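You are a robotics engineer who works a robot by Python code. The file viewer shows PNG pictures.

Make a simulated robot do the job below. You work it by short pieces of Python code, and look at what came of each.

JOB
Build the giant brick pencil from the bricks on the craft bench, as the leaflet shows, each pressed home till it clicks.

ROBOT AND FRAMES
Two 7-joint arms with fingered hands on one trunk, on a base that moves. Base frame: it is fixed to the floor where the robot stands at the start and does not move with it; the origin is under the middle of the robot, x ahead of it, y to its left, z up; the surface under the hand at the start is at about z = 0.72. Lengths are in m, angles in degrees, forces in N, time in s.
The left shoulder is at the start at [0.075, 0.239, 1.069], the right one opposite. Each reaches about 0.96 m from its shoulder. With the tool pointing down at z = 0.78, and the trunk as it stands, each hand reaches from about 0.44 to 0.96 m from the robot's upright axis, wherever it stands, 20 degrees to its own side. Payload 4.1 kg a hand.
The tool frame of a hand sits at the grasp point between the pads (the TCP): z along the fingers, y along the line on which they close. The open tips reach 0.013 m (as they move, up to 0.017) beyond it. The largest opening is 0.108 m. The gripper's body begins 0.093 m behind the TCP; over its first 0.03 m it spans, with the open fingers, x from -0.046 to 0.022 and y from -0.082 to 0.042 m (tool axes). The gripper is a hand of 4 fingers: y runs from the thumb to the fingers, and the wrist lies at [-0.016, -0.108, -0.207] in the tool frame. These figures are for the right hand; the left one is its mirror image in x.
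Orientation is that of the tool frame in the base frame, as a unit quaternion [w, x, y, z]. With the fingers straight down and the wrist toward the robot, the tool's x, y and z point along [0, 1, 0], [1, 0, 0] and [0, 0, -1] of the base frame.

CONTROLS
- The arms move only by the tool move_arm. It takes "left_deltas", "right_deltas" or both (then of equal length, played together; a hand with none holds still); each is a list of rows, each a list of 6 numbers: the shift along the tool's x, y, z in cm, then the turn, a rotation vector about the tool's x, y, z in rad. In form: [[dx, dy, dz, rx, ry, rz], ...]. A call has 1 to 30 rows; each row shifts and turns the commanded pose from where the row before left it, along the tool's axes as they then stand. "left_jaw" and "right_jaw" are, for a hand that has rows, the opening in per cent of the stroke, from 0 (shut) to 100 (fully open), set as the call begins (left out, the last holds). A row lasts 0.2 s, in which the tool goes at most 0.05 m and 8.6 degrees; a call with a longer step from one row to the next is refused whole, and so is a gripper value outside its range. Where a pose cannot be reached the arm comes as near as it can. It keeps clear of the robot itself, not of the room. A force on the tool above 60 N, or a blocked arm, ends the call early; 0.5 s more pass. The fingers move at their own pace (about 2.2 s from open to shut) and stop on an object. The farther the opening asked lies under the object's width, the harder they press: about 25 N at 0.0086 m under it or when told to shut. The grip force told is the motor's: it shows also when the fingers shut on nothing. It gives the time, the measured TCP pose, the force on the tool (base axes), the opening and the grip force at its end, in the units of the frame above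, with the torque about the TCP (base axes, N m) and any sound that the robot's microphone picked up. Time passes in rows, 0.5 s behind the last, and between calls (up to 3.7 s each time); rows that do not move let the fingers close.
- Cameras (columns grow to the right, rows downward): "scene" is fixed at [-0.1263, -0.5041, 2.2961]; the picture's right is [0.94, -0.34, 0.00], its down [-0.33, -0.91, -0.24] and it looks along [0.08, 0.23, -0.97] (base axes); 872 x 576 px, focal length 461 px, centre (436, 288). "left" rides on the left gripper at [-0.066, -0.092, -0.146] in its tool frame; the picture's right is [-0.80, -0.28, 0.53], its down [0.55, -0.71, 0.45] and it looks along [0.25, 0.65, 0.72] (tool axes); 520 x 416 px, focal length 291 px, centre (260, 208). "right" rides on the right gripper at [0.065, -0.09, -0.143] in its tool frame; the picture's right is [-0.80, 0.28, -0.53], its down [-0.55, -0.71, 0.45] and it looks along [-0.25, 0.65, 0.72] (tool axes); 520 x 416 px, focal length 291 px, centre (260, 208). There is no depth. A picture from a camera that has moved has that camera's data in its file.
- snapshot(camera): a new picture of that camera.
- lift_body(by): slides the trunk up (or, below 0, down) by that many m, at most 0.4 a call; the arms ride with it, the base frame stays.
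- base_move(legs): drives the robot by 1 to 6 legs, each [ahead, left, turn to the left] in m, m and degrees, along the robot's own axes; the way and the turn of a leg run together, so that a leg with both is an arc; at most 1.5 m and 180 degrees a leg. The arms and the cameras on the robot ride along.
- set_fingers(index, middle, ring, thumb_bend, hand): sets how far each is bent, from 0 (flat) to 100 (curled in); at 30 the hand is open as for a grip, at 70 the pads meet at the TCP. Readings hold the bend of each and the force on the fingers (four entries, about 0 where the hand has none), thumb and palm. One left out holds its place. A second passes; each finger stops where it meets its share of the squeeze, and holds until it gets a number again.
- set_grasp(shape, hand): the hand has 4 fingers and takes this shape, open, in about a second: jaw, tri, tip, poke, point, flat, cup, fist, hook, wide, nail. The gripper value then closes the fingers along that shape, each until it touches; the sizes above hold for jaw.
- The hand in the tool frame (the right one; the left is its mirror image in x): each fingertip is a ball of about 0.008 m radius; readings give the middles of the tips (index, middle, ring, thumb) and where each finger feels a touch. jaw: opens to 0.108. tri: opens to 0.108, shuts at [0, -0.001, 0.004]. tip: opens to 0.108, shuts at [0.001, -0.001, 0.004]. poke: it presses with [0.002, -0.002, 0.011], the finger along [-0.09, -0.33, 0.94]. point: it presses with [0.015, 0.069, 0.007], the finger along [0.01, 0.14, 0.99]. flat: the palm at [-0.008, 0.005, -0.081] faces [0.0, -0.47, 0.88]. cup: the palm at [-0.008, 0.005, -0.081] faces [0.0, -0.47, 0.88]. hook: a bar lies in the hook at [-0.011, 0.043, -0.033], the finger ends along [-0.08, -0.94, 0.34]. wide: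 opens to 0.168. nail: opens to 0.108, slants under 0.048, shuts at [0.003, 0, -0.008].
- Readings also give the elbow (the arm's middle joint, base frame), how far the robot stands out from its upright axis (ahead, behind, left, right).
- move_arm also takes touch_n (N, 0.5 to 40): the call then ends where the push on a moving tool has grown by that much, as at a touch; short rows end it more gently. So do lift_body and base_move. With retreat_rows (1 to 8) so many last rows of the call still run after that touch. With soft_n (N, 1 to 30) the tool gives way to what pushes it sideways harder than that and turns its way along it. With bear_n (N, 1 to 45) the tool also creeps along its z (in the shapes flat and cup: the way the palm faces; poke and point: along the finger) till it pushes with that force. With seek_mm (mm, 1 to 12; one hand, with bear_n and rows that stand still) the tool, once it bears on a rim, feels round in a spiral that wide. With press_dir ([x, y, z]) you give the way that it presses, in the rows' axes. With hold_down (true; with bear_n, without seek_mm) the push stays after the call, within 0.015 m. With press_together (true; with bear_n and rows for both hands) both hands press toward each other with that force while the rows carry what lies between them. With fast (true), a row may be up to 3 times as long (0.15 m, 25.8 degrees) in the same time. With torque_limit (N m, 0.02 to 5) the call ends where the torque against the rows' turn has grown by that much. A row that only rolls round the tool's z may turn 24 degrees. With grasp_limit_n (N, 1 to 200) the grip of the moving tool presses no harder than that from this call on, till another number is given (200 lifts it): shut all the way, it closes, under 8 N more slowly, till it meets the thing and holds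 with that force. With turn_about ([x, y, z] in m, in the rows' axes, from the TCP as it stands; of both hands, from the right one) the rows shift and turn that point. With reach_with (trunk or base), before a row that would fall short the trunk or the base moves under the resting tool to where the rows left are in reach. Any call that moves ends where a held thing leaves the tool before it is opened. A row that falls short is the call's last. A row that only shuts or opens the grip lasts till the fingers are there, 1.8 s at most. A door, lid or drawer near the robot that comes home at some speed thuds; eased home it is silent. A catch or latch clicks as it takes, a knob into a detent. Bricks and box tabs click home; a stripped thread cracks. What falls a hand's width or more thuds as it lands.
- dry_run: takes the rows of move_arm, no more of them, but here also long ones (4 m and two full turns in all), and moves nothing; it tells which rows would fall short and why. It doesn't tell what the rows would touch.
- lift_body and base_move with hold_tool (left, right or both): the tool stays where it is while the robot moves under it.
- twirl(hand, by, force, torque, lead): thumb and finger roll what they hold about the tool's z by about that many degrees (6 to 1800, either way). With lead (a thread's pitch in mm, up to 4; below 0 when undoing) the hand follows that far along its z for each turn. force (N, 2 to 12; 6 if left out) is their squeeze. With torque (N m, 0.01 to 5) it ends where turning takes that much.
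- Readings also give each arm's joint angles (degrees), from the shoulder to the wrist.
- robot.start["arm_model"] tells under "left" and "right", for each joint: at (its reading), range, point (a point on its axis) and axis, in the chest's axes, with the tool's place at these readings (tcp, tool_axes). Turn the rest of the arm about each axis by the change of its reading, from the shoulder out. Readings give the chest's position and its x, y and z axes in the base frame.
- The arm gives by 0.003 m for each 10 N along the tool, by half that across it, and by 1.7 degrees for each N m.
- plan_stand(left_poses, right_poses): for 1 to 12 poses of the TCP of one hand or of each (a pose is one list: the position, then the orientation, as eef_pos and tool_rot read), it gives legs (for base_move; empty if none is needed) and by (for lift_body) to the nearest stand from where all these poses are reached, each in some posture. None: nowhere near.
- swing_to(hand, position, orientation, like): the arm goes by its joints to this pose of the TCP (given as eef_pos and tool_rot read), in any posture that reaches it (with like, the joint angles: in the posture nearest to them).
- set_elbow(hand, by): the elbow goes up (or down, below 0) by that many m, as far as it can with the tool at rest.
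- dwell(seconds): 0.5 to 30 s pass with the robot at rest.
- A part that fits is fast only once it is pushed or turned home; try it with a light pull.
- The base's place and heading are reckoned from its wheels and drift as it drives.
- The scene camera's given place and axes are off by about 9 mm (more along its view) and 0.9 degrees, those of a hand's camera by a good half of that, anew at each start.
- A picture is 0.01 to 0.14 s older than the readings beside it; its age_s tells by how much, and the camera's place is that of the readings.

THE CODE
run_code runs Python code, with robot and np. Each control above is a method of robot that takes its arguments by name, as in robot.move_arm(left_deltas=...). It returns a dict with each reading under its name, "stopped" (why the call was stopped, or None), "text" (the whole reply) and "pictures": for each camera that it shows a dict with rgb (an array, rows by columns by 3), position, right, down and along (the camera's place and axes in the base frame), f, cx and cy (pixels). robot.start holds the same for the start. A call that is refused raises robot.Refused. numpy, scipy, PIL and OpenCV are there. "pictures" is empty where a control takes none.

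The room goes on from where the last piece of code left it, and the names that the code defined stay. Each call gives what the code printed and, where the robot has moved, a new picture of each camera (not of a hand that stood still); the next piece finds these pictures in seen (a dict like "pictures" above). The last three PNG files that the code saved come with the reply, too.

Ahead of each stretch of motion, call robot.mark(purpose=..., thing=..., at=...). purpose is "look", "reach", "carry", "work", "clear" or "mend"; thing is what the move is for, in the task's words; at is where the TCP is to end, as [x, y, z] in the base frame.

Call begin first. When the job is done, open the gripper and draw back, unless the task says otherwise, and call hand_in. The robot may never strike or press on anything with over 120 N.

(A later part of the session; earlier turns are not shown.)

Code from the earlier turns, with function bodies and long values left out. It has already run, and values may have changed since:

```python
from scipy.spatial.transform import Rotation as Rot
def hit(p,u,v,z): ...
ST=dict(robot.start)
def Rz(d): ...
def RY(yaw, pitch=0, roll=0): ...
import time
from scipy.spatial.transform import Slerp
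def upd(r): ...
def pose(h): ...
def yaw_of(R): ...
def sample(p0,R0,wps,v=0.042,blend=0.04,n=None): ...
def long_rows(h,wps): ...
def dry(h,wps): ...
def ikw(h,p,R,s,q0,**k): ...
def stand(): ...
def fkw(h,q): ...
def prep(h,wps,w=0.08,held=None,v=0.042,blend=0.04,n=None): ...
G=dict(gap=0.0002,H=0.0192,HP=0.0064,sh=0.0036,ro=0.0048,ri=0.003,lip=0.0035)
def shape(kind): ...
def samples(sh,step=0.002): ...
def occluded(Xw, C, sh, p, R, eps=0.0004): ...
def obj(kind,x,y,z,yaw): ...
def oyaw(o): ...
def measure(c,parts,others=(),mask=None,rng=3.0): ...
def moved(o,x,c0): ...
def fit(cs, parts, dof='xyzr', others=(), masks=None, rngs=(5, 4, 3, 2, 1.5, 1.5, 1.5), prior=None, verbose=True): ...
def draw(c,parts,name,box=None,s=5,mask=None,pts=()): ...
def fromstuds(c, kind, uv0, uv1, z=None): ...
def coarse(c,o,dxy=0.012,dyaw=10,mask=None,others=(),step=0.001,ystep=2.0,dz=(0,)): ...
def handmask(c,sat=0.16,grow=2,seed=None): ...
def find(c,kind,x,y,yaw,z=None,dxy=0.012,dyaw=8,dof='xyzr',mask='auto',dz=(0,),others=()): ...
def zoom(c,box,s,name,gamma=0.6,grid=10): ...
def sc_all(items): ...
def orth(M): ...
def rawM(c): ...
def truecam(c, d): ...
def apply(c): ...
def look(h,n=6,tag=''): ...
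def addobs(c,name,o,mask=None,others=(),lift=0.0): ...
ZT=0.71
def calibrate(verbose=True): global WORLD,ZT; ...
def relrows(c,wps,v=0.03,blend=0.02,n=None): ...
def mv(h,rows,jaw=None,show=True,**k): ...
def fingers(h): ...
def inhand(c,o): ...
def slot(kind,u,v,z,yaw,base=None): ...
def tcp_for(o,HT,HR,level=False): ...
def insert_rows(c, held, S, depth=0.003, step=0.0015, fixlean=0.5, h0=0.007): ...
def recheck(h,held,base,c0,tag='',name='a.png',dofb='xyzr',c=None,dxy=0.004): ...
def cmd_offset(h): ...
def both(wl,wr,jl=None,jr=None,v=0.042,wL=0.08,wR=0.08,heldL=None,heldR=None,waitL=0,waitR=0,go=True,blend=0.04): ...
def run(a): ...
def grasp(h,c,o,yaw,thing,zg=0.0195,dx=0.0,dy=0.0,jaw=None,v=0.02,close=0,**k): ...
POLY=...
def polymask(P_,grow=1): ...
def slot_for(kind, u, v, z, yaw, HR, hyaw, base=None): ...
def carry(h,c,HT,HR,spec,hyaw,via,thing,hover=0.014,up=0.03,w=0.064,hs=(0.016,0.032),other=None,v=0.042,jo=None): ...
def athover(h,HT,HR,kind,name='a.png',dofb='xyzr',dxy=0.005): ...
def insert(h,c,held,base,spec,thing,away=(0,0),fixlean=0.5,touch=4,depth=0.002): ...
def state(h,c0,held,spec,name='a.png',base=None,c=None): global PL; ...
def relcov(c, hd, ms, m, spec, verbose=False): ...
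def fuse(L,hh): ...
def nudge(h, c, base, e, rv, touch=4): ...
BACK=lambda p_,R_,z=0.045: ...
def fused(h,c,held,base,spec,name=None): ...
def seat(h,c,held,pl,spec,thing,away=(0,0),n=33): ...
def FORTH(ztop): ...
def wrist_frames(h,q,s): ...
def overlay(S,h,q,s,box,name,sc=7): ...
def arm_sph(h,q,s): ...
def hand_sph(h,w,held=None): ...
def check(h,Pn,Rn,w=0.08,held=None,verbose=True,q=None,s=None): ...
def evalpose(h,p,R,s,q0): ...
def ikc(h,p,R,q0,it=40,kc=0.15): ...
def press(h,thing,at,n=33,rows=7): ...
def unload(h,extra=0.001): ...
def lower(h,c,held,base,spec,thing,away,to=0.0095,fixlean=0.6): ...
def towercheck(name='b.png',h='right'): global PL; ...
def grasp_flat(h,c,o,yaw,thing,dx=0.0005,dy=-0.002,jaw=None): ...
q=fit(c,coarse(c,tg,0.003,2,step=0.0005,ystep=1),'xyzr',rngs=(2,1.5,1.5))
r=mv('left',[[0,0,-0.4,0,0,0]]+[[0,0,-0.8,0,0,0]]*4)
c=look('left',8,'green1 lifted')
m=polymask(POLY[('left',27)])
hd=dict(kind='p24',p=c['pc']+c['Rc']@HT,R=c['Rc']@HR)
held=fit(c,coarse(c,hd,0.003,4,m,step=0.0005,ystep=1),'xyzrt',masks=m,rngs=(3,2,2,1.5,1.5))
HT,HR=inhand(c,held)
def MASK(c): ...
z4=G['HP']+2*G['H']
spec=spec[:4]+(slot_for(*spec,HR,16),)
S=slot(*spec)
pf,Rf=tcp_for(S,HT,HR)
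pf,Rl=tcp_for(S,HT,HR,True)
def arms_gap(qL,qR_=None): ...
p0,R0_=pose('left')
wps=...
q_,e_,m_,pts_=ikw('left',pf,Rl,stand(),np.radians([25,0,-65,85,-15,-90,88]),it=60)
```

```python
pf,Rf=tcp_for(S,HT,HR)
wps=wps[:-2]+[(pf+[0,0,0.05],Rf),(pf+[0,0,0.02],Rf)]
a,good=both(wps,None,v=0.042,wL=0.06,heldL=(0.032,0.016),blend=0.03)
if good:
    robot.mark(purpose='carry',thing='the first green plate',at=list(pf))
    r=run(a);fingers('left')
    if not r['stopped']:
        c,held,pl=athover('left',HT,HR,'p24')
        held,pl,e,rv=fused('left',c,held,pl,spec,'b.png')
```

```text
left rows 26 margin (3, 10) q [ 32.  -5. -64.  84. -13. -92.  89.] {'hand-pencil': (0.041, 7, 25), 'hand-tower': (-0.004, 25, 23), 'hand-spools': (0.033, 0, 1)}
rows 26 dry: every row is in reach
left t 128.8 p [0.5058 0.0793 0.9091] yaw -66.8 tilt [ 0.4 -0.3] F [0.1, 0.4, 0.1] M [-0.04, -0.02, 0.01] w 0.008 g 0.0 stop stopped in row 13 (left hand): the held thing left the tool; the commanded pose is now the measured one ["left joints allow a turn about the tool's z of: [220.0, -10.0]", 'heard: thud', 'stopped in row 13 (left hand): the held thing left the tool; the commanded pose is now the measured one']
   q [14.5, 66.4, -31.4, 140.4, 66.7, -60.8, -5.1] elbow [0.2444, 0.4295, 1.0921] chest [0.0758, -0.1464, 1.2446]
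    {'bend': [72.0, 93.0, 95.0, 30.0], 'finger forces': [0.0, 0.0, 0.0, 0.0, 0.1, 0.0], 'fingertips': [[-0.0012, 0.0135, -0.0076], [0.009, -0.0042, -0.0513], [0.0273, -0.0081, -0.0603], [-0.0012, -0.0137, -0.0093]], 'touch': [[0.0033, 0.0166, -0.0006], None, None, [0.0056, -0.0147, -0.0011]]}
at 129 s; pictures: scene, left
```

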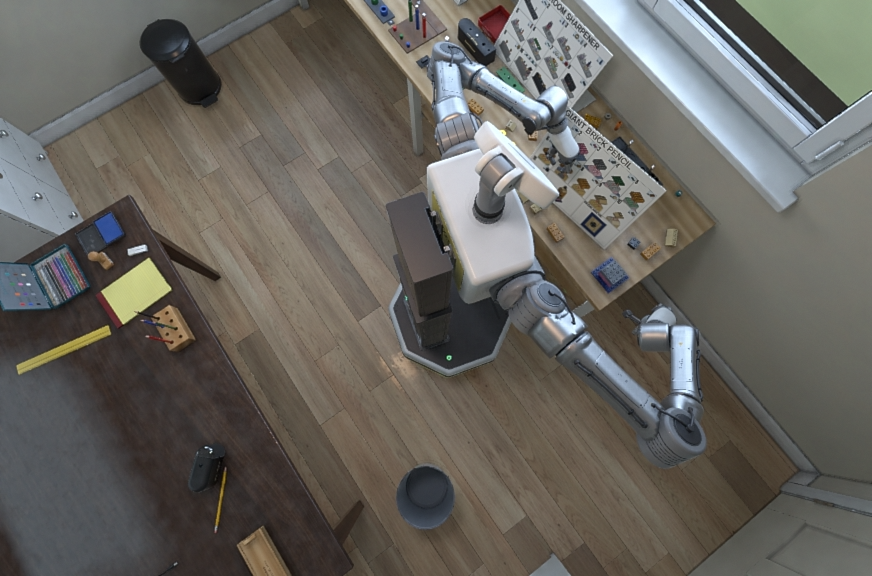

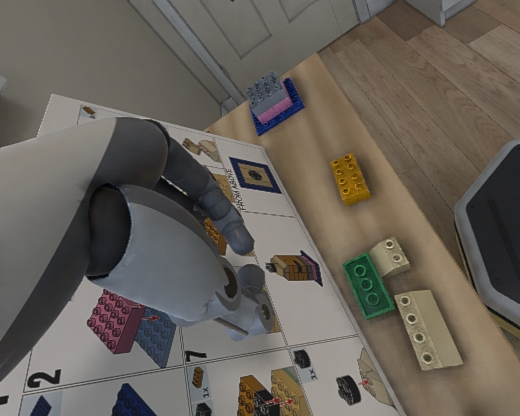

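```python
robot.mark(purpose='mend',thing='the first green plate',at=[0.49,0.045,0.733])
c=look('left',10,'dropped');cD=c
zoom(c,(320,215,480,385),6,'b.png',gamma=0.8)
X=[hit(c,u,v,ZT+0.0108) for u,v in ((342,263),(367,253),(394,311),(366,321))];print(np.round(X,4))
ctr=np.mean(X,0);d=(X[2]+X[3]-X[0]-X[1]);yw=np.degrees(np.arctan2(d[1],d[0]));print(ctr,yw)
Rflip=np.diag([1,-1,-1.])
def shapeU(): pass
gu=dict(kind='p24',p=np.r_[ctr[:2],ZT+0.0108],R=Rz(yw)@Rflip)
s2a=find(c,'s2',*WORLD['s2a'],dxy=0.012,dyaw=16,mask=None,dof='xyr');s4a=find(c,'s4',*WORLD['s4a'],dxy=0.01,dyaw=8,mask=None,dof='xyr');oA=find(c,'b24',*WORLD['oA'],dxy=0.005,dyaw=4,mask=None,dof='xyr')
gu=fit(c,gu,'xyr',rngs=(2,1.5,1.5,1.5),others=[s2a,s4a]);draw(c,[gu,s2a,s4a],'a.png',s=6)
```

```text
[[0.4998 0.0208 0.7316]
 [0.471  0.0133 0.7316]
 [0.4538 0.0758 0.7316]
 [0.4814 0.0839 0.7316]]
[0.47650441 0.0484261  0.73163078] 105.85895003400086
s2 [0.4502 0.0218 0.7208] yaw 104.82 lean [0. 0.] inl 129/139 rms 0.25 sd [0.09 0.1  0.4 ]
s4 [0.4284 0.0915 0.7208] yaw -79.65 lean [0. 0.] inl 236/246 rms 0.26 sd [0.05 0.07 0.15]
b24 [ 0.4787 -0.0898  0.7208] yaw 100.23 lean [0. 0.] inl 281/336 rms 0.29 sd [0.08 0.11 0.25]
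p24 [0.4758 0.0478 0.7316] yaw 105.80 lean [180. 180.] inl 103/127 rms 0.31 sd [0.1  0.14 0.28]
at 129 s; pictures: b.png, a.png
```

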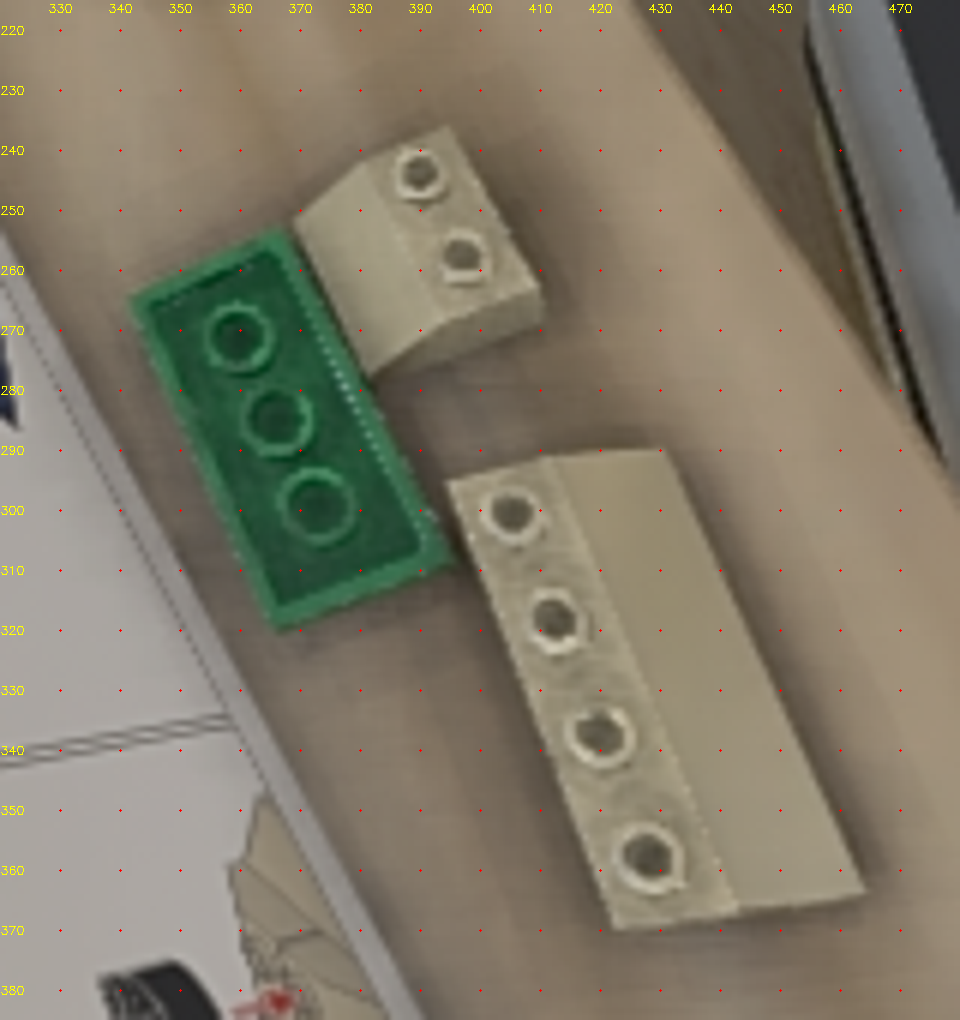

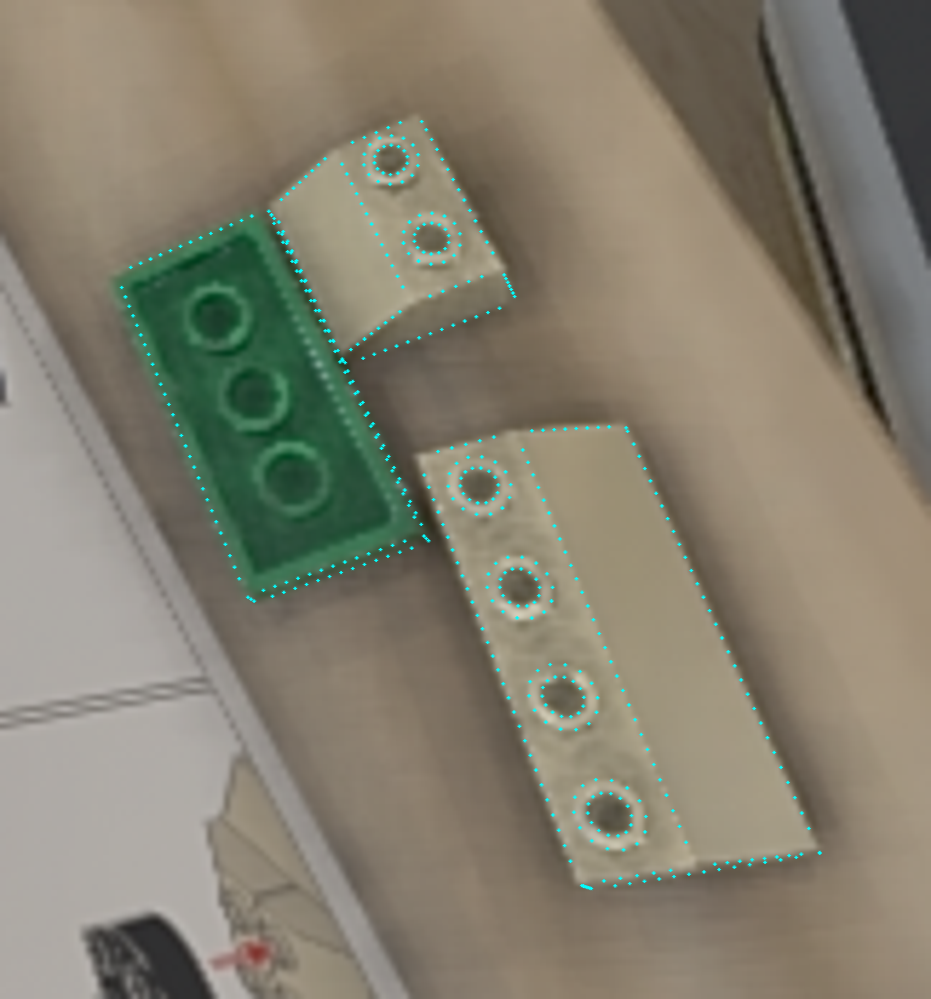

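```python
def follow(h,q,p0,R0_,wps,s,v=0.06):
    Pn,Rn=sample(p0,R0_,wps,v,0.0);mm=999
    for p,R in zip(Pn,Rn):
        q,e,m,pts=ikw(h,p,R,s,q,it=9,kc=0.05)
        if e>0.004:return q,-1
        mm=min(mm,m)
    return q,m
def frameA(az,el,psi):
    n=Rz(az)@np.array([np.cos(np.radians(el)),0,np.sin(np.radians(el))]);up=np.array([0,0,1.])-n*n[2];up/=np.linalg.norm(up);fw=np.cross(up,n)
    y=np.cos(np.radians(psi))*fw+np.sin(np.radians(psi))*up;return np.stack([np.cross(y,n),y,n],1)
def frameB(RA,sg):
    z=-RA[:,2];y=sg*RA[:,0];return np.stack([np.cross(y,z),y,z],1)
s0=stand();pA=np.array([0.50,0.03,0.86]);RA0=RY(-74);qA0=ikw('left',pA,RA0,s0,np.radians(ST['left_joint angles']),it=40)[0];pB,RB0=pose('right');qB0=np.radians(ST['right_joint angles'])
res=[];t0=time.time()
for H in ([0.58,-0.15,0.97],):
  for az in (-110,-90,-70):
    for el in (-40,-15,10):
      for psi in (-45,0,45,90,135):
        RA=frameA(az,el,psi);qA,mA=follow('left',qA0,pA,RA0,[(np.array(H),RA)],s0,0.09)
        for sg in (1,-1):
            RB=frameB(RA,sg)
            if RB[2,1]<-0.8 or RB[0,1]<-0.8:continue
            qB,mB=follow('right',qB0,pB,RB0,[(np.array(H),RB)],s0,0.09)
            res.append((round(min(mA,mB)),round(mA),round(mB),az,el,psi,sg,round(np.degrees(Rot.from_matrix(RA0.T@RA).magnitude())),round(np.degrees(Rot.from_matrix(RB0.T@RB).magnitude())),np.degrees(qA).round(0).astype(int).tolist(),np.degrees(qB).round(0).astype(int).tolist()))
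res.sort(key=lambda x:-x[0]);print(time.time()-t0)
for x in res[:14]:print(x)
```

```text
8.643689393997192
(39, 39, 41, -90, -40, 135, -1, 77, 168, [38, 35, -32, 101, 125, -75, -99], [45, 40, -82, 76, -4, 74, -95])
(36, 36, 49, -110, -40, 90, 1, 61, 133, [35, 32, -29, 96, 128, -72, -70], [20, 29, -65, 87, -115, -60, -100])
(32, 37, 32, -70, -15, 135, 1, 84, 113, [17, 28, -20, 106, 127, -62, -117], [54, 36, -96, 68, -126, -83, -100])
(31, 31, 47, -90, -15, 90, 1, 76, 106, [16, 22, -15, 98, 133, -63, -82], [49, 49, -96, 97, -99, -52, -101])
(30, 30, 42, -90, -40, 90, 1, 52, 131, [25, 38, -30, 114, 115, -47, -59], [44, 37, -95, 83, -104, -73, -83])
(29, 39, 29, -90, -40, 135, 1, 77, 132, [38, 35, -32, 101, 125, -75, -99], [30, 23, -64, 64, -133, -86, -103])
(29, 29, 55, -90, -15, 135, -1, 94, 163, [29, 24, -20, 89, 134, -86, -118], [52, 49, -81, 87, -20, 60, -70])
(29, 37, 29, -70, -15, 135, -1, 84, 151, [17, 28, -20, 106, 127, -62, -117], [60, 39, -87, 68, -21, 86, -75])
(28, 29, 28, -90, -15, 135, 1, 94, 108, [29, 24, -20, 89, 134, -86, -118], [33, 38, -68, 81, -136, -63, -113])
(28, 28, 36, -70, 10, 135, 1, 106, 91, [14, 11, -7, 89, 136, -84, -138], [67, 45, -105, 82, -128, -65, -109])
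(28, 28, 35, -70, 10, 135, -1, 106, 143, [14, 11, -7, 89, 136, -84, -138], [67, 42, -84, 76, -41, 80, -52])
(27, 27, 39, -110, 10, -45, 1, 131, 174, [23, 41, -37, 117, 94, -42, 88], [57, 57, -79, 105, -50, 37, -20])
(26, 38, 26, -110, -15, 45, 1, 75, 125, [18, 28, -22, 103, 126, -51, -34], [3, 29, -27, 118, -137, 28, -58])
(26, 26, 35, -90, -15, 45, 1, 80, 117, [8, 29, -25, 118, 108, -26, -25], [24, 48, -60, 109, -46, 5, -134])
at 129 s; pictures: none, as the robot has not moved
```

```python
res=[];t0=time.time()
def minclear(h,H,R,q):
    o,mm=check(h,[H],[R],0.07,verbose=False,q=q);k=min(o,key=lambda k:o[k][0]);return o[k][0],k
for H in ([0.55,-0.17,0.95],[0.56,-0.22,0.97],[0.53,-0.1,0.95],[0.58,-0.25,0.93]):
  H=np.array(H)
  for az in (-90,-70,-50):
    for el in (-25,-5,15):
      for psi in (45,70,95,120):
        RA=frameA(az,el,psi);qA,mA=follow('left',qA0,pA,RA0,[(H,RA)],s0,0.1)
        if mA<12:continue
        cA=minclear('left',H,RA,qA)
        if cA[0]<0.04:continue
        RB=frameB(RA,1);qB,mB=follow('right',qB0,pB,RB0,[(H,RB)],s0,0.1)
        if mB<12:continue
        cB=minclear('right',H,RB,qB)
        if cB[0]<0.04:continue
        res.append((round(np.degrees(Rot.from_matrix(RA0.T@RA).magnitude())),round(np.degrees(Rot.from_matrix(RB0.T@RB).magnitude())),round(mA),round(mB),H.tolist(),az,el,psi,cA[0],cB[0],np.degrees(qA).round(0).astype(int).tolist(),np.degrees(qB).round(0).astype(int).tolist()))
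res.sort(key=lambda x:x[0]+x[1]-0.7*min(x[2],x[3],30));print(time.time()-t0,len(res))
for x in res[:14]:print(x)
```

```text
14.110339641571045 27
(69, 118, 27, 28, [0.56, -0.22, 0.97], -70, -25, 120, 0.054, 0.046, [21, 31, -35, 117, 115, -37, -93], [52, 43, -102, 74, -120, -87, -87])
(85, 106, 29, 32, [0.55, -0.17, 0.95], -50, -5, 120, 0.06, 0.052, [26, 45, -75, 115, 46, 40, -45], [67, 37, -113, 68, -132, -83, -82])
(85, 106, 27, 35, [0.53, -0.1, 0.95], -50, -5, 120, 0.052, 0.042, [25, 55, -79, 117, 43, 49, -42], [68, 31, -112, 71, -129, -77, -87])
(85, 106, 40, 21, [0.58, -0.25, 0.93], -50, -5, 120, 0.054, 0.069, [28, 31, -74, 104, 44, 37, -44], [64, 39, -113, 56, -135, -94, -74])
(89, 109, 32, 30, [0.55, -0.17, 0.95], -90, -5, 45, 0.048, 0.105, [0, 18, -20, 112, 122, -35, -43], [36, 59, -77, 114, -59, -5, -117])
(89, 109, 32, 30, [0.58, -0.25, 0.93], -90, -5, 45, 0.042, 0.095, [6, 9, -24, 102, 117, -35, -47], [19, 60, -57, 108, -41, 12, -142])
(89, 109, 31, 28, [0.56, -0.22, 0.97], -90, -5, 45, 0.066, 0.125, [4, 15, -25, 113, 114, -29, -37], [27, 64, -65, 116, -46, 3, -132])
(120, 78, 37, 28, [0.56, -0.22, 0.97], -50, 15, 45, 0.053, 0.115, [6, 14, -61, 106, 58, 53, -5], [56, 62, -80, 98, -46, 43, -144])
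(89, 109, 30, 27, [0.53, -0.1, 0.95], -90, -5, 45, 0.04, 0.097, [-4, 24, -13, 114, 130, -41, -45], [24, 44, -50, 117, -128, 25, -54])
(96, 102, 23, 24, [0.56, -0.22, 0.97], -70, -5, 45, 0.091, 0.118, [-2, 15, -41, 121, 64, 3, -5], [34, 62, -67, 105, -33, 29, -148])
(71, 125, 20, 21, [0.56, -0.22, 0.97], -90, -25, 45, 0.097, 0.101, [9, 22, -36, 124, 60, -27, 10], [6, 45, -43, 107, -34, 21, -151])
(96, 102, 22, 29, [0.55, -0.17, 0.95], -70, -5, 45, 0.102, 0.099, [6, 34, -53, 122, 76, 23, -7], [35, 56, -69, 104, -40, 24, -143])
(71, 125, 19, 21, [0.55, -0.17, 0.95], -90, -25, 45, 0.078, 0.081, [7, 31, -35, 125, 75, -22, 0], [7, 39, -46, 106, -39, 18, -151])
(71, 125, 29, 19, [0.58, -0.25, 0.93], -90, -25, 45, 0.071, 0.063, [12, 19, -39, 115, 65, -22, 1], [5, 42, -38, 97, -35, 31, -153])
at 129 s; pictures: none, as the robot has not moved
```

```python
_samples=samples
def samples(sh,step=0.002):
    X,T,K=_samples(sh,step)
    if sh['h']<0.01 and len(sh['studs'])==8:
        X=list(X);T=list(T);K=[0 if k==3 and UNDER else k for k in K]
        if UNDER:
            for x in (-0.016,0,0.016):
                for t in np.arange(16)*2*np.pi/16:
                    for k,r_ in ((1,0.0049),(2,0.0066)): X.append((x+r_*np.cos(t),r_*np.sin(t),0));T.append((np.sin(t),-np.cos(t),0));K.append(k)
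        return np.array(X),np.array(T),np.array(K)
    return X,T,K
UNDER=True
gu=fit(cD,gu,'xyzrt',rngs=(2,1.5,1.5,1.5),others=[s2a,s4a]);print(gu['R'].round(3))
WORLD['s2a']=(s2a['p'][0],s2a['p'][1],oyaw(s2a));WORLD['s4a']=(s4a['p'][0],s4a['p'][1],oyaw(s4a))
ywA=oyaw(gu)-180;gA=np.r_[gu['p'][:2],ZT+0.012]
hp=gA+[-0.003,0,0.045]
a,good=both([(hp+[0,0,0.04],RY(ywA)),(hp,RY(ywA))],None,jl=73,wL=0.09,v=0.03);check('left',[hp,gA],[RY(ywA)]*2,0.079,q=check.q)
print(dry('left',[(hp,RY(ywA)),(gA,RY(ywA))])[:200])
if good:
    robot.mark(purpose='mend',thing='the first green plate',at=list(gA))
    r=upd(robot.set_grasp(shape='tri',hand='left'))
    r=run(a)
    c=look('left',10,'green1 under');m=polymask(POLY[('left',57)],2)
    gu=fit(c,coarse(c,gu,0.004,2,m,step=0.0005,ystep=1),'xyzrt',masks=m,rngs=(2,1.5,1.5,1.5),others=[s2a,s4a]);print(gu['R'].round(3));draw(c,[gu],'a.png',s=7)
```

```text
p24 [0.4757 0.0486 0.7342] yaw 106.17 lean [-176.55  179.6 ] inl 162/221 rms 0.28 sd [0.34 0.47 1.52 0.99 1.34 0.28]
[[-0.278  0.959 -0.06 ]
 [ 0.96   0.279  0.007]
 [ 0.024 -0.056 -0.998]]
left rows 7 margin (4, 0) q [  9.  57. -45. 131.  55. -53. -18.] {'hand-pencil': (0.036, 6, 13), 'hand-blue': (0.058, 5, 13)}
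rows 7 dry: every row is in reach
left rows 2 margin (13, 0) q [  8.  54. -47. 124.  54. -50. -22.] {'hand-pencil': (0.011, 1, 13), 'arm-pencil': (0.053, 1, 0)}
every row is in reach
left fingertips at the last pose, as now bent (base frame): [[0.476, 0.036, 0.738], [0.484, 0.054, 0.782], [0.5, 0.063, 0.791], [0.471, 0.057, 0.74]]
left t 131.7 p [0.4727 0.048  0.7766] yaw -73.6 tilt [ 0.2 -0.3] F [-0.3, -0.5, 0.7] M [0.0, -0.01, 0.01] w 0.0815 g 0.1 stop None ["left joints allow a turn about the tool's z of: [240.0, -130.0]"]
   q [8.3, 56.4, -43.5, 131.6, 54.5, -55.1, -17.4] elbow [0.2142, 0.3959, 1.0159] chest [0.0778, -0.1478, 1.2397]
p24 [0.4785 0.048  0.729 ] yaw 107.15 lean [ 179.05 -179.25] inl 173/195 rms 0.25 sd [0.44 0.3  0.8  0.5  0.76 0.21]
[[-0.295  0.955  0.017]
 [ 0.955  0.295 -0.013]
 [-0.017  0.012 -1.   ]]
at 132 s; pictures: scene, left, a.png
```

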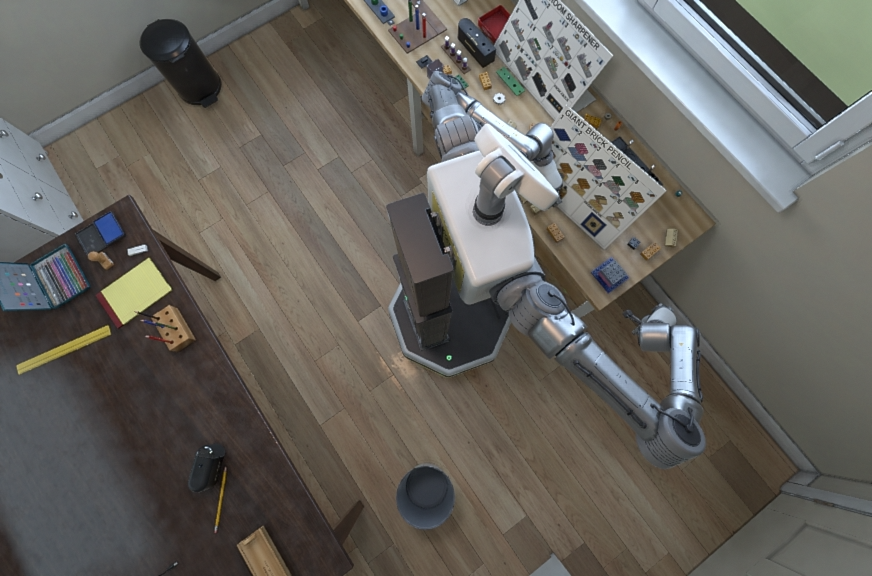

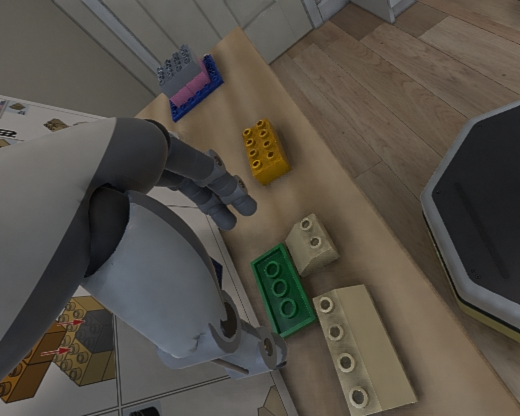

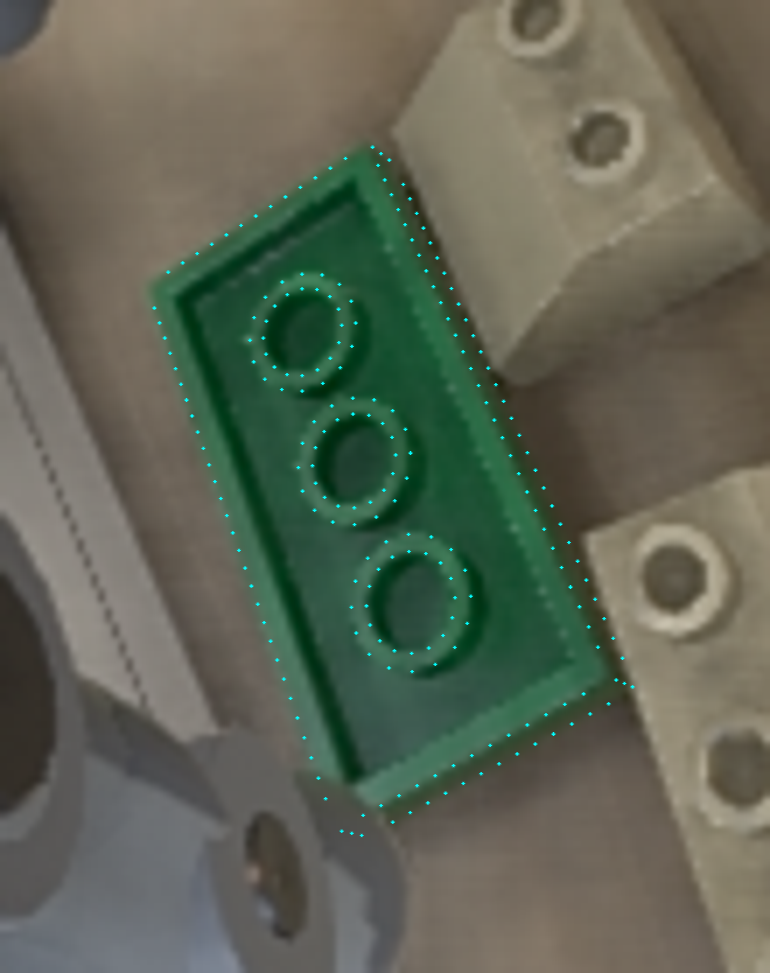

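```python
a1=fit(c,coarse(c,s4a,0.003,2,step=0.0005,ystep=1),'xyzr',rngs=(2,1.5,1.5));a0=fit(cD,s4a,'xyzr',rngs=(2,1.5,1.5))
a1=fit(c,dict(a1,p=np.r_[a1['p'][:2],ZT]),'xyr',rngs=(2,1.5,1.5));a0=fit(cD,s4a,'xyr',rngs=(2,1.5,1.5))
cD2=dict(cD,position=cD['position']+(a1['p']-a0['p']))
g_=dict(kind='p24',p=np.array([0.477,0.048,0.731]),R=Rz(106.8)@Rflip)
g_=fit([c,cD2],g_,'xyzr',masks=[m,None],rngs=(2,1.5,1.5,1.5),others=[s2a,s4a])
gu=fit(c,dict(g_,p=np.r_[g_['p'][:2],ZT+0.0108]),'xyr',masks=m,rngs=(2,1.5,1.5,1.5),others=[s2a,s4a])
```

```text
s4 [0.4292 0.0922 0.7206] yaw -79.68 lean [0. 0.] inl 207/226 rms 0.28 sd [0.08 0.05 0.28 0.12]
s4 [0.4283 0.0918 0.723 ] yaw -79.59 lean [0. 0.] inl 221/241 rms 0.21 sd [0.06 0.1  0.65 0.14]
s4 [0.4291 0.0922 0.7208] yaw -79.59 lean [0. 0.] inl 210/225 rms 0.28 sd [0.04 0.04 0.11]
s4 [0.4284 0.0915 0.7208] yaw -79.65 lean [0. 0.] inl 236/246 rms 0.26 sd [0.05 0.07 0.15]
p24 [0.4775 0.0486 0.7309] yaw 107.41 lean [180. 180.] inl 374/422 rms 0.27 sd [0.09 0.09 0.23 0.14]
p24 [0.4772 0.0488 0.7316] yaw 107.23 lean [180. 180.] inl 173/200 rms 0.30 sd [0.06 0.07 0.18]
at 132 s; pictures: none, as the robot has not moved
```

```python
Rg=RY(oyaw(gu)-180,-0.9);g=np.r_[gu['p'][:2],ZT+0.012]-Rg@[0.0008,-0.002,0];g[2]=ZT+0.012
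r=mv('left',relrows(c,[(g+[0,0,0.025],Rg),(g+[0,0,0.007],Rg)],v=0.015,blend=0.01),show=False)
r=mv('left',[[0,0,0.15,0,0,0]]*9,touch_n=2.5);fingers('left')
if r['stopped'] and ST['left_eef_pos'][2]<ZT+0.0145:
    r=mv('left',[[0]*6]*4,jaw=0,bear_n=4,grasp_limit_n=12);fingers('left')
    c=look('left',8,'green1 held');m=MASK(c);held=fit(c,coarse(c,gu,0.004,4,m,step=0.0005,ystep=1),'xyzrt',masks=m,rngs=(2,2,1.5,1.5));HT,HR=inhand(c,held)
    r=mv('left',[[0,0,-0.3,0,0,0]]*3+[[0]*6]*2);fingers('left')
    c=look('left',8,'green1 lifted');hd=dict(kind='p24',p=c['pc']+c['Rc']@HT,R=c['Rc']@HR);held=fit(c,coarse(c,hd,0.003,2,m,step=0.0005,ystep=1),'xyzrt',masks=m,rngs=(2,2,1.5,1.5));HT,HR=inhand(c,held);draw(c,[held],'a.png',s=6,mask=m)
```

```text
left t 134.8 p [0.4774 0.046  0.734 ] yaw -73.2 tilt [-1.1  0.3] F [0.3, 0.2, 0.0] M [0.0, 0.01, -0.02] w 0.0815 g 0.0 stop stopped in row 7 (left hand): the force on the tool changed by as much as was asked; the commanded pose now lies on the row's line, as far along as the tool got ["left joints allow a turn about the tool's z of: [240.0, -110.0]", "stopped in row 7 (left hand): the force on the tool changed by as much as was asked; the commanded pose now lies on the row's line, as far along as the tool got"]
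   q [6.7, 53.7, -45.5, 125.5, 53.1, -50.2, -22.0] elbow [0.2039, 0.3825, 0.999] chest [0.0778, -0.1479, 1.2397]
    {'bend': [40.0, 41.0, 95.0, 40.0], 'finger forces': [0.0, 0.1, 0.0, 0.0, 0.0, 0.0], 'fingertips': [[-0.0087, 0.0464, 0.0056], [0.0096, 0.0467, 0.0044], [0.0273, -0.0073, -0.0594], [0.005, -0.0467, 0.0029]], 'touch': [[0.0033, 0.0166, -0.0006], None, None, [0.0056, -0.0147, -0.0011]]}
left t 137.3 p [0.4761 0.0477 0.7339] yaw -73.2 tilt [-1.   0.2] F [-0.3, 1.1, 2.7] M [0.13, 0.04, -0.02] w 0.0577 g 12.0 stop None ["left joints allow a turn about the tool's z of: [240.0, -110.0]"]
   q [6.7, 53.7, -45.5, 125.4, 53.0, -50.3, -22.0] elbow [0.2039, 0.3825, 0.999] chest [0.0776, -0.1479, 1.2397]
    {'bend': [50.0, 51.0, 100.0, 48.0], 'finger forces': [5.3, 5.5, 0.1, 0.0, 13.5, 0.0], 'fingertips': [[-0.01, 0.0342, 0.004], [0.0105, 0.0341, 0.0049], [0.0268, -0.0048, -0.0699], [0.0043, -0.0409, 0.0029]], 'touch': [[-0.0108, 0.0287, 0.004], [0.0102, 0.0288, 0.0038], None, [0.0039, -0.037, 0.0045]]}
p24 [0.4794 0.0506 0.7291] yaw 106.49 lean [ 177.91 -178.72] inl 161/182 rms 0.24 sd [0.54 0.37 0.75 0.47 0.81 0.28]
  in hand [ 2.2 -2.7  3.6] z axis [1.37 0.91] x axis angle -89.66
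left t 138.8 p [0.4763 0.0478 0.7407] yaw -73.2 tilt [-1.   0.2] F [0.1, 0.0, 0.3] M [0.01, -0.01, -0.02] w 0.0573 g 11.7 stop None ["left joints allow a turn about the tool's z of: [240.0, -110.0]"]
   q [6.9, 54.3, -45.2, 126.5, 53.3, -50.9, -21.2] elbow [0.2058, 0.3866, 1.0026] chest [0.0778, -0.1479, 1.2397]
    {'bend': [50.0, 51.0, 100.0, 48.0], 'finger forces': [5.5, 6.2, 0.0, 0.1, 11.7, 0.0], 'fingertips': [[-0.01, 0.0342, 0.004], [0.0091, 0.0329, 0.0037], [0.028, -0.0042, -0.0708], [0.0042, -0.0397, 0.0034]], 'touch': [[-0.0098, 0.0293, 0.004], [0.009, 0.0292, 0.0039], None, [0.004, -0.0349, 0.0022]]}
p24 [0.4771 0.0512 0.7389] yaw 107.09 lean [178.89 179.76] inl 170/188 rms 0.28 sd [0.49 0.34 0.71 0.42 0.71 0.22]
  in hand [ 1.3 -3.7  1.6] z axis [ 0.95 -0.77] x axis angle -90.26
at 139 s; pictures: scene, left, a.png
```

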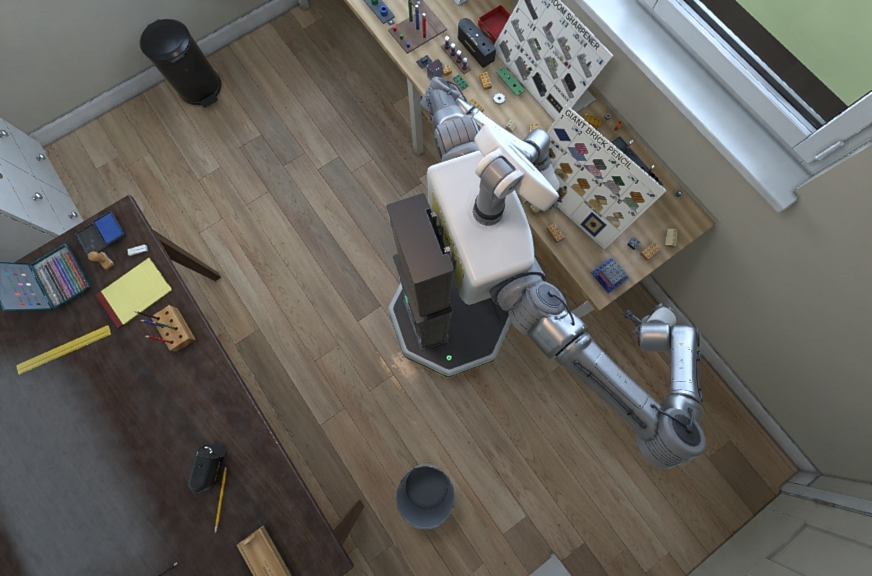

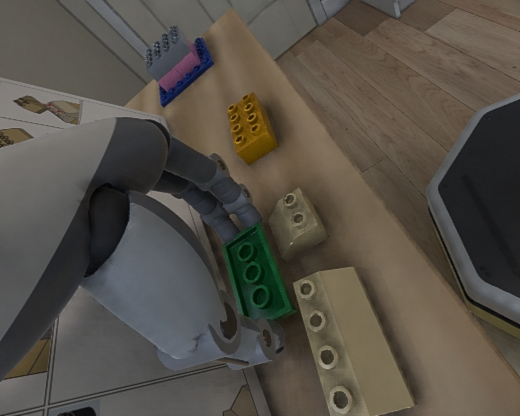

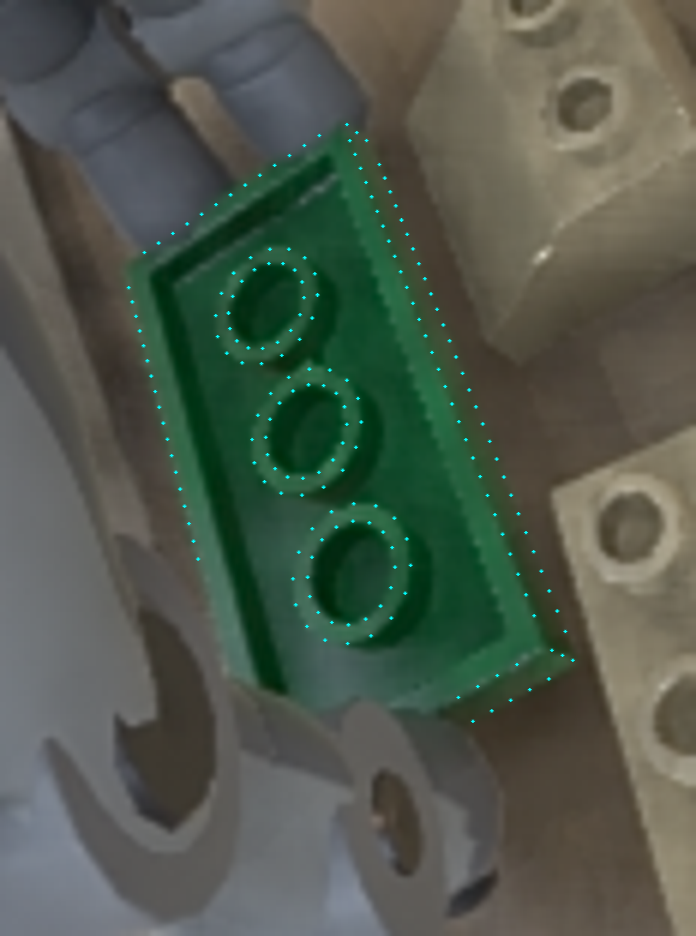

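```python
def dry2(wl,wr):
    return robot.dry_run(left_deltas=long_rows('left',wl),right_deltas=long_rows('right',wr))['text']
pA,RA0=pose('left');pB,RB0=pose('right');Tt=np.array([0.617,-0.297,0.80])
CANDS=[([0.55,-0.17,0.95],-90,-25,45),([0.56,-0.2,0.96],-80,-20,45),([0.55,-0.17,0.95],-70,-5,45),([0.55,-0.17,0.95],-90,-5,45),([0.55,-0.17,0.95],-80,-15,60),([0.56,-0.22,0.97],-70,-25,120)]
for H,az,el,psi in CANDS:
    H=np.array(H);RA=frameA(az,el,psi);RB=frameB(RA,1);n=RA[:,2];pc_=H+RA@[0.001,-0.003,0.005]
    wl=[(pA+[-0.003,0,0.09],RA0),(H,RA),(H,RA),(H-0.06*n,RA),(np.array([0.52,0.03,0.915]),RY(-73)),(np.array([0.462,0.19,0.925]),RY(-75))]
    wr=[(pB,RB0),(pc_+0.06*n,RB),(pc_+0.004*n,RB),(pc_+0.03*n,RB),(Tt+[0,-0.02,0.06],RY(16)),(Tt-[0,0,0.03],RY(16))]
    print(H,az,el,psi,dry2(wl,wr).split('\n')[0][:330])
```

```text
[ 0.55 -0.17  0.95] -90 -25 45 every row is in reach
[ 0.56 -0.2   0.96] -80 -20 45 every row is in reach
[ 0.55 -0.17  0.95] -70 -5 45 every row is in reach
[ 0.55 -0.17  0.95] -90 -5 45 every row is in reach
[ 0.55 -0.17  0.95] -80 -15 60 every row is in reach
[ 0.56 -0.22  0.97] -70 -25 120 every row is in reach
at 139 s; pictures: scene
```

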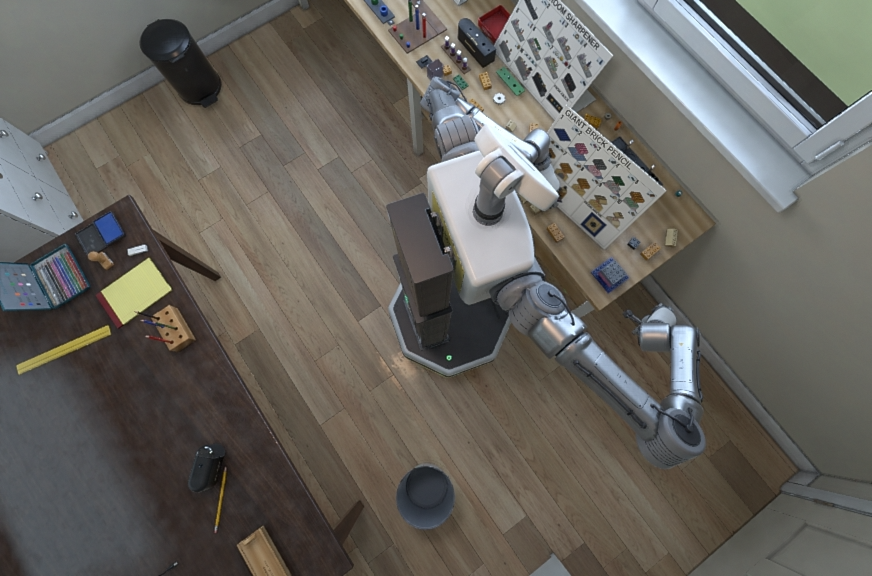

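```python
H=np.array([0.555,-0.17,0.93]);RA=frameA(-82,-12,45);RB=frameB(RA,1);n=RA[:,2];pc_=H+RA@(HT+[0,0,0.0032])
wl=[(pA+[-0.004,0,0.07],RA0),(np.array([0.505,-0.04,0.885]),Slerp([0,1],Rot.from_matrix([RA0,RA]))(0.45).as_matrix()),(H,RA)]
wr=[(np.array([0.575,-0.42,0.90]),Slerp([0,1],Rot.from_matrix([RB0,RB]))(0.5).as_matrix()),(pc_+0.06*n,RB)]
a,good=both(wl,wr,jr=48,v=0.04,wL=0.064,wR=0.06,heldL=(0.016,0.032),blend=0.03)
if good:
    robot.mark(purpose='mend',thing='the first green plate',at=list(H))
    r=run(a);fingers('left')
    cA=look('left',8,'handover');m=MASK(cA);hd=dict(kind='p24',p=cA['pc']+cA['Rc']@HT,R=cA['Rc']@HR);held=fit(cA,hd,'xyzrt',masks=m,rngs=(3,2,2,1.5,1.5));HT,HR=inhand(cA,held)
    cB=look('right',10,'handover');draw(cB,[held],'a.png',s=6)
```

```text
left rows 16 margin (9, 2) q [ -2.  21. -25. 119. 105. -23. -34.] {'hand-pencil': (0.018, 0, 23)}
right rows 19 margin (2, 7) q [   9.   45.  -38.   98.  -56.   35. -137.] {}
rows 19 dry: every row is in reach
left t 143.1 p [ 0.5582 -0.17    0.9307] yaw -3.5 tilt [-37.4 -69.3] F [-0.3, -0.9, -0.4] M [0.05, -0.01, 0.0] w 0.0573 g 12.0 stop None ["left joints allow a turn about the tool's z of: [180.0, 0.0]", "right joints allow a turn about the tool's z of: [360.0, -30.0]"]
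   q [-0.7, 22.2, -26.9, 120.3, 102.9, -19.8, -31.3] elbow [0.1675, 0.2238, 0.8763] chest [0.0768, -0.1483, 1.2369]
right t 143.1 p [ 0.5616 -0.2336  0.914 ] yaw 19.9 tilt [ 30.  101.1] F [0.6, 0.5, 0.0] M [0.03, 0.01, 0.01] w 0.0523 g 0.0 stop None ["left joints allow a turn about the tool's z of: [180.0, 0.0]", "right joints allow a turn about the tool's z of: [360.0, -30.0]"]
   q [16.0, 53.7, -53.6, 102.6, -34.9, 24.1, -152.0] elbow [0.2552, -0.6727, 1.0072] chest [0.0768, -0.1483, 1.2369]
    {'bend': [50.0, 51.0, 100.0, 48.0], 'finger forces': [5.4, 6.3, 0.1, 0.0, 11.6, 0.0], 'fingertips': [[-0.0088, 0.0342, 0.0036], [0.0091, 0.0329, 0.0037], [0.028, -0.0042, -0.0708], [0.0042, -0.0397, 0.0034]], 'touch': [[-0.0098, 0.0293, 0.0036], [0.0086, 0.0291, 0.0037], None, [0.0035, -0.0349, 0.0028]]}
p24 [ 0.5564 -0.1733  0.9279] yaw 177.05 lean [ 143.46 -102.87] inl 174/198 rms 0.26 sd [0.54 0.5  0.09 0.41 0.31 0.6 ]
  in hand [ 1.8 -2.8  3.1] z axis [1.3  0.57] x axis angle -89.81
at 143 s; pictures: scene, right, left, a.png
```

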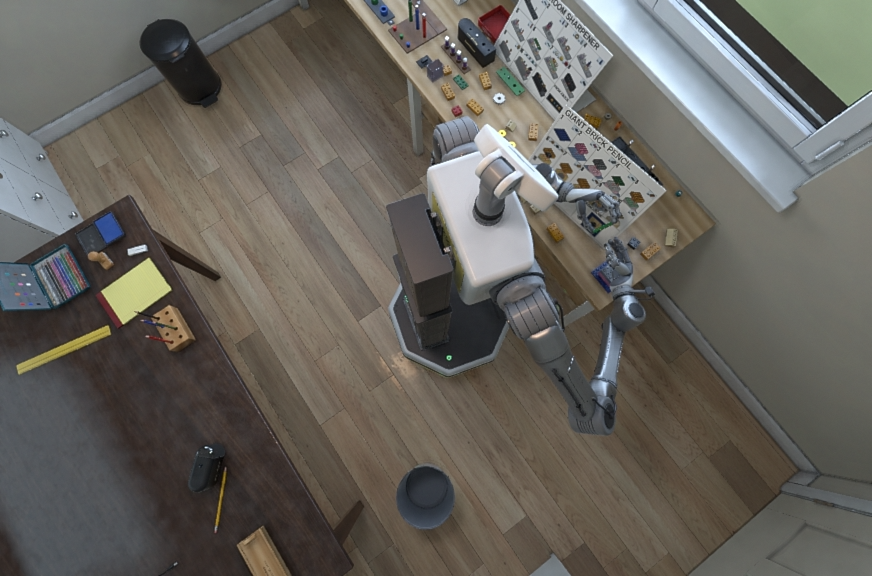

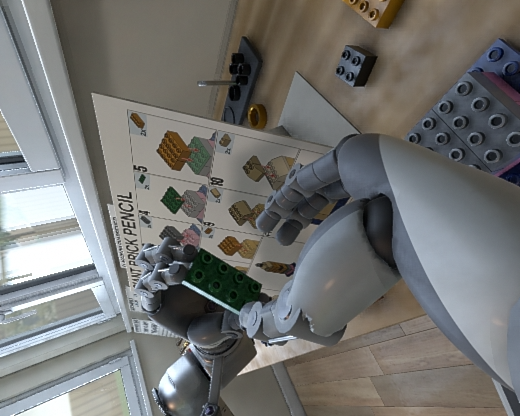

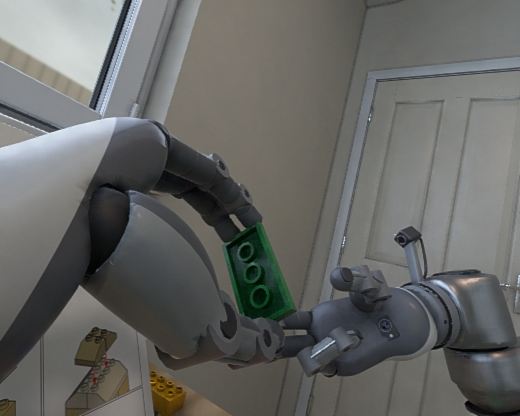

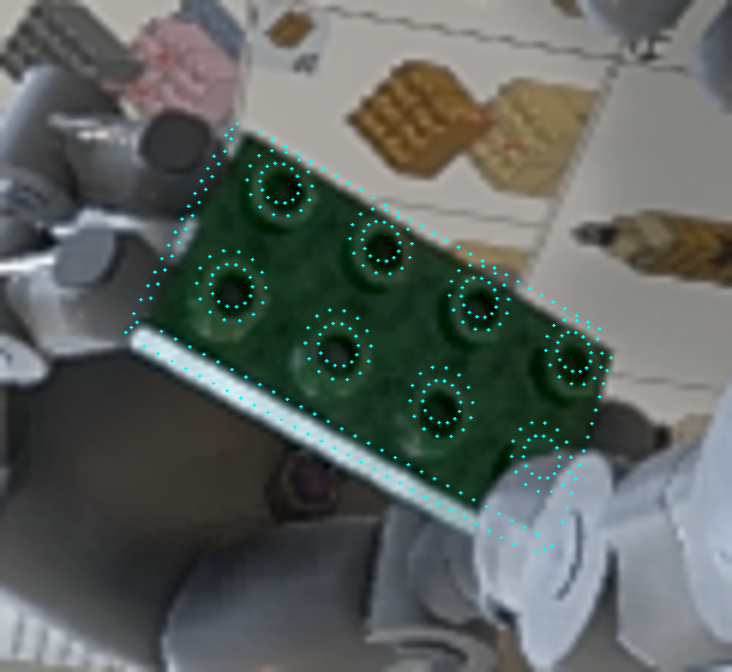

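```python
mB=handmask(cB);held=fit([cA,cB],held,'xyzrt',masks=[MASK(cA),polymask([(520,150),(345,135),(255,225),(290,250),(280,292),(240,300),(236,330),(330,349),(520,400)])],rngs=(2,2,1.5,1.5));inhand(cA,held);tB,RBh=inhand(cB,held)
HRw=np.round(RBh);print(HRw)
Rg=held['R']@HRw.T;g=held['p']-Rg@[-0.001,-0.0008,0.0072]
r=mv('right',relrows(cB,[(g-Rg@[0,0,0.025],Rg),(g,Rg)],v=0.012,blend=0.01));fingers('right');fingers('left')
cA=look('left',8,'handover2');cB=look('right',10,'handover2');mB=polymask([(520,150),(345,135),(255,225),(290,250),(280,292),(240,300),(236,330),(330,349),(520,400)])
hA=fit(cA,held,'xyzrt',masks=MASK(cA),rngs=(2,2,1.5,1.5));inhand(cA,hA);hB=fit(cB,held,'xyzrt',masks=mB,rngs=(3,2,1.5,1.5));inhand(cB,hB)
held=fit([cA,cB],hB,'xyzrt',masks=[MASK(cA),mB],rngs=(2,2,1.5,1.5));inhand(cB,held);draw(cB,[hB],'a.png',box=(180,180,340,360),s=5)
tips=[(cB['pc']+cB['Rc']@np.array(t),0.007) for t in ST['right_fingertips']];draw(cA,[hA],'b.png',box=(180,180,380,380),s=5,pts=tips)
```

```text
p24 [ 0.5551 -0.1719  0.928 ] yaw 175.55 lean [ 148.42 -103.39] inl 444/480 rms 0.25 sd [0.05 0.08 0.04 0.26 0.1  0.23]
  in hand [ 1.2 -3.7  1.5] z axis [ 0.81 -0.71] x axis angle -90.26
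  in hand [ 3.8  1.6 63.1] z axis [-0.57  1.14] x axis angle -179.78
[[-1. -0. -0.]
 [-0.  1.  0.]
 [ 0.  0. -1.]]
right t 145.0 p [ 0.5583 -0.1777  0.9268] yaw 21.4 tilt [ 29.4 102.6] F [-0.3, 0.0, -0.3] M [0.01, 0.0, 0.0] w 0.0523 g 0.0 stop None ["right joints allow a turn about the tool's z of: [360.0, -30.0]"]
   q [20.5, 49.8, -58.2, 104.6, -38.4, 17.7, -147.0] elbow [0.2856, -0.6512, 0.9978] chest [0.0769, -0.1481, 1.2369]
    {'bend': [50.0, 51.0, 95.0, 50.0], 'finger forces': [0.0, 0.1, 0.2, 0.0, 0.0, 0.0], 'fingertips': [[0.0095, 0.0337, 0.0047], [-0.0094, 0.0344, 0.0043], [-0.0265, -0.007, -0.0596], [-0.0026, -0.0342, 0.0032]], 'touch': [[0.0096, 0.0313, 0.0036], [-0.0083, 0.0309, 0.004], None, [-0.0043, -0.0325, 0.0038]]}
    {'bend': [50.0, 50.0, 100.0, 48.0], 'finger forces': [5.4, 5.7, 0.0, 0.1, 11.2, 0.0], 'fingertips': [[-0.0088, 0.0342, 0.0036], [0.0083, 0.0341, 0.0052], [0.028, -0.0042, -0.0708], [0.0042, -0.0397, 0.0034]], 'touch': [[-0.01, 0.0292, 0.0046], [0.0088, 0.0292, 0.0039], None, [0.0041, -0.0354, 0.0033]]}
p24 [ 0.5567 -0.1736  0.9277] yaw 175.83 lean [ 148.55 -101.84] inl 165/199 rms 0.24 sd [0.57 0.53 0.1  0.42 0.31 0.61]
  in hand [ 2.  -2.7  3.6] z axis [-0.96 -0.35] x axis angle -89.79
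p24 [ 0.5563 -0.1715  0.9278] yaw 176.00 lean [ 148.36 -102.34] inl 202/213 rms 0.22 sd [0.07 0.54 0.23 0.5  0.2  0.54]
  in hand [-1.1 -0.4  6.4] z axis [ 0.3  -1.25] x axis angle -179.69
p24 [ 0.5564 -0.1731  0.928 ] yaw 176.36 lean [ 146.92 -101.37] inl 327/409 rms 0.27 sd [0.06 0.09 0.04 0.29 0.13 0.23]
  in hand [-0.8 -0.8  4.9] z axis [ 0.82 -2.08] x axis angle 179.47
at 145 s; pictures: scene, right, a.png, b.png
```

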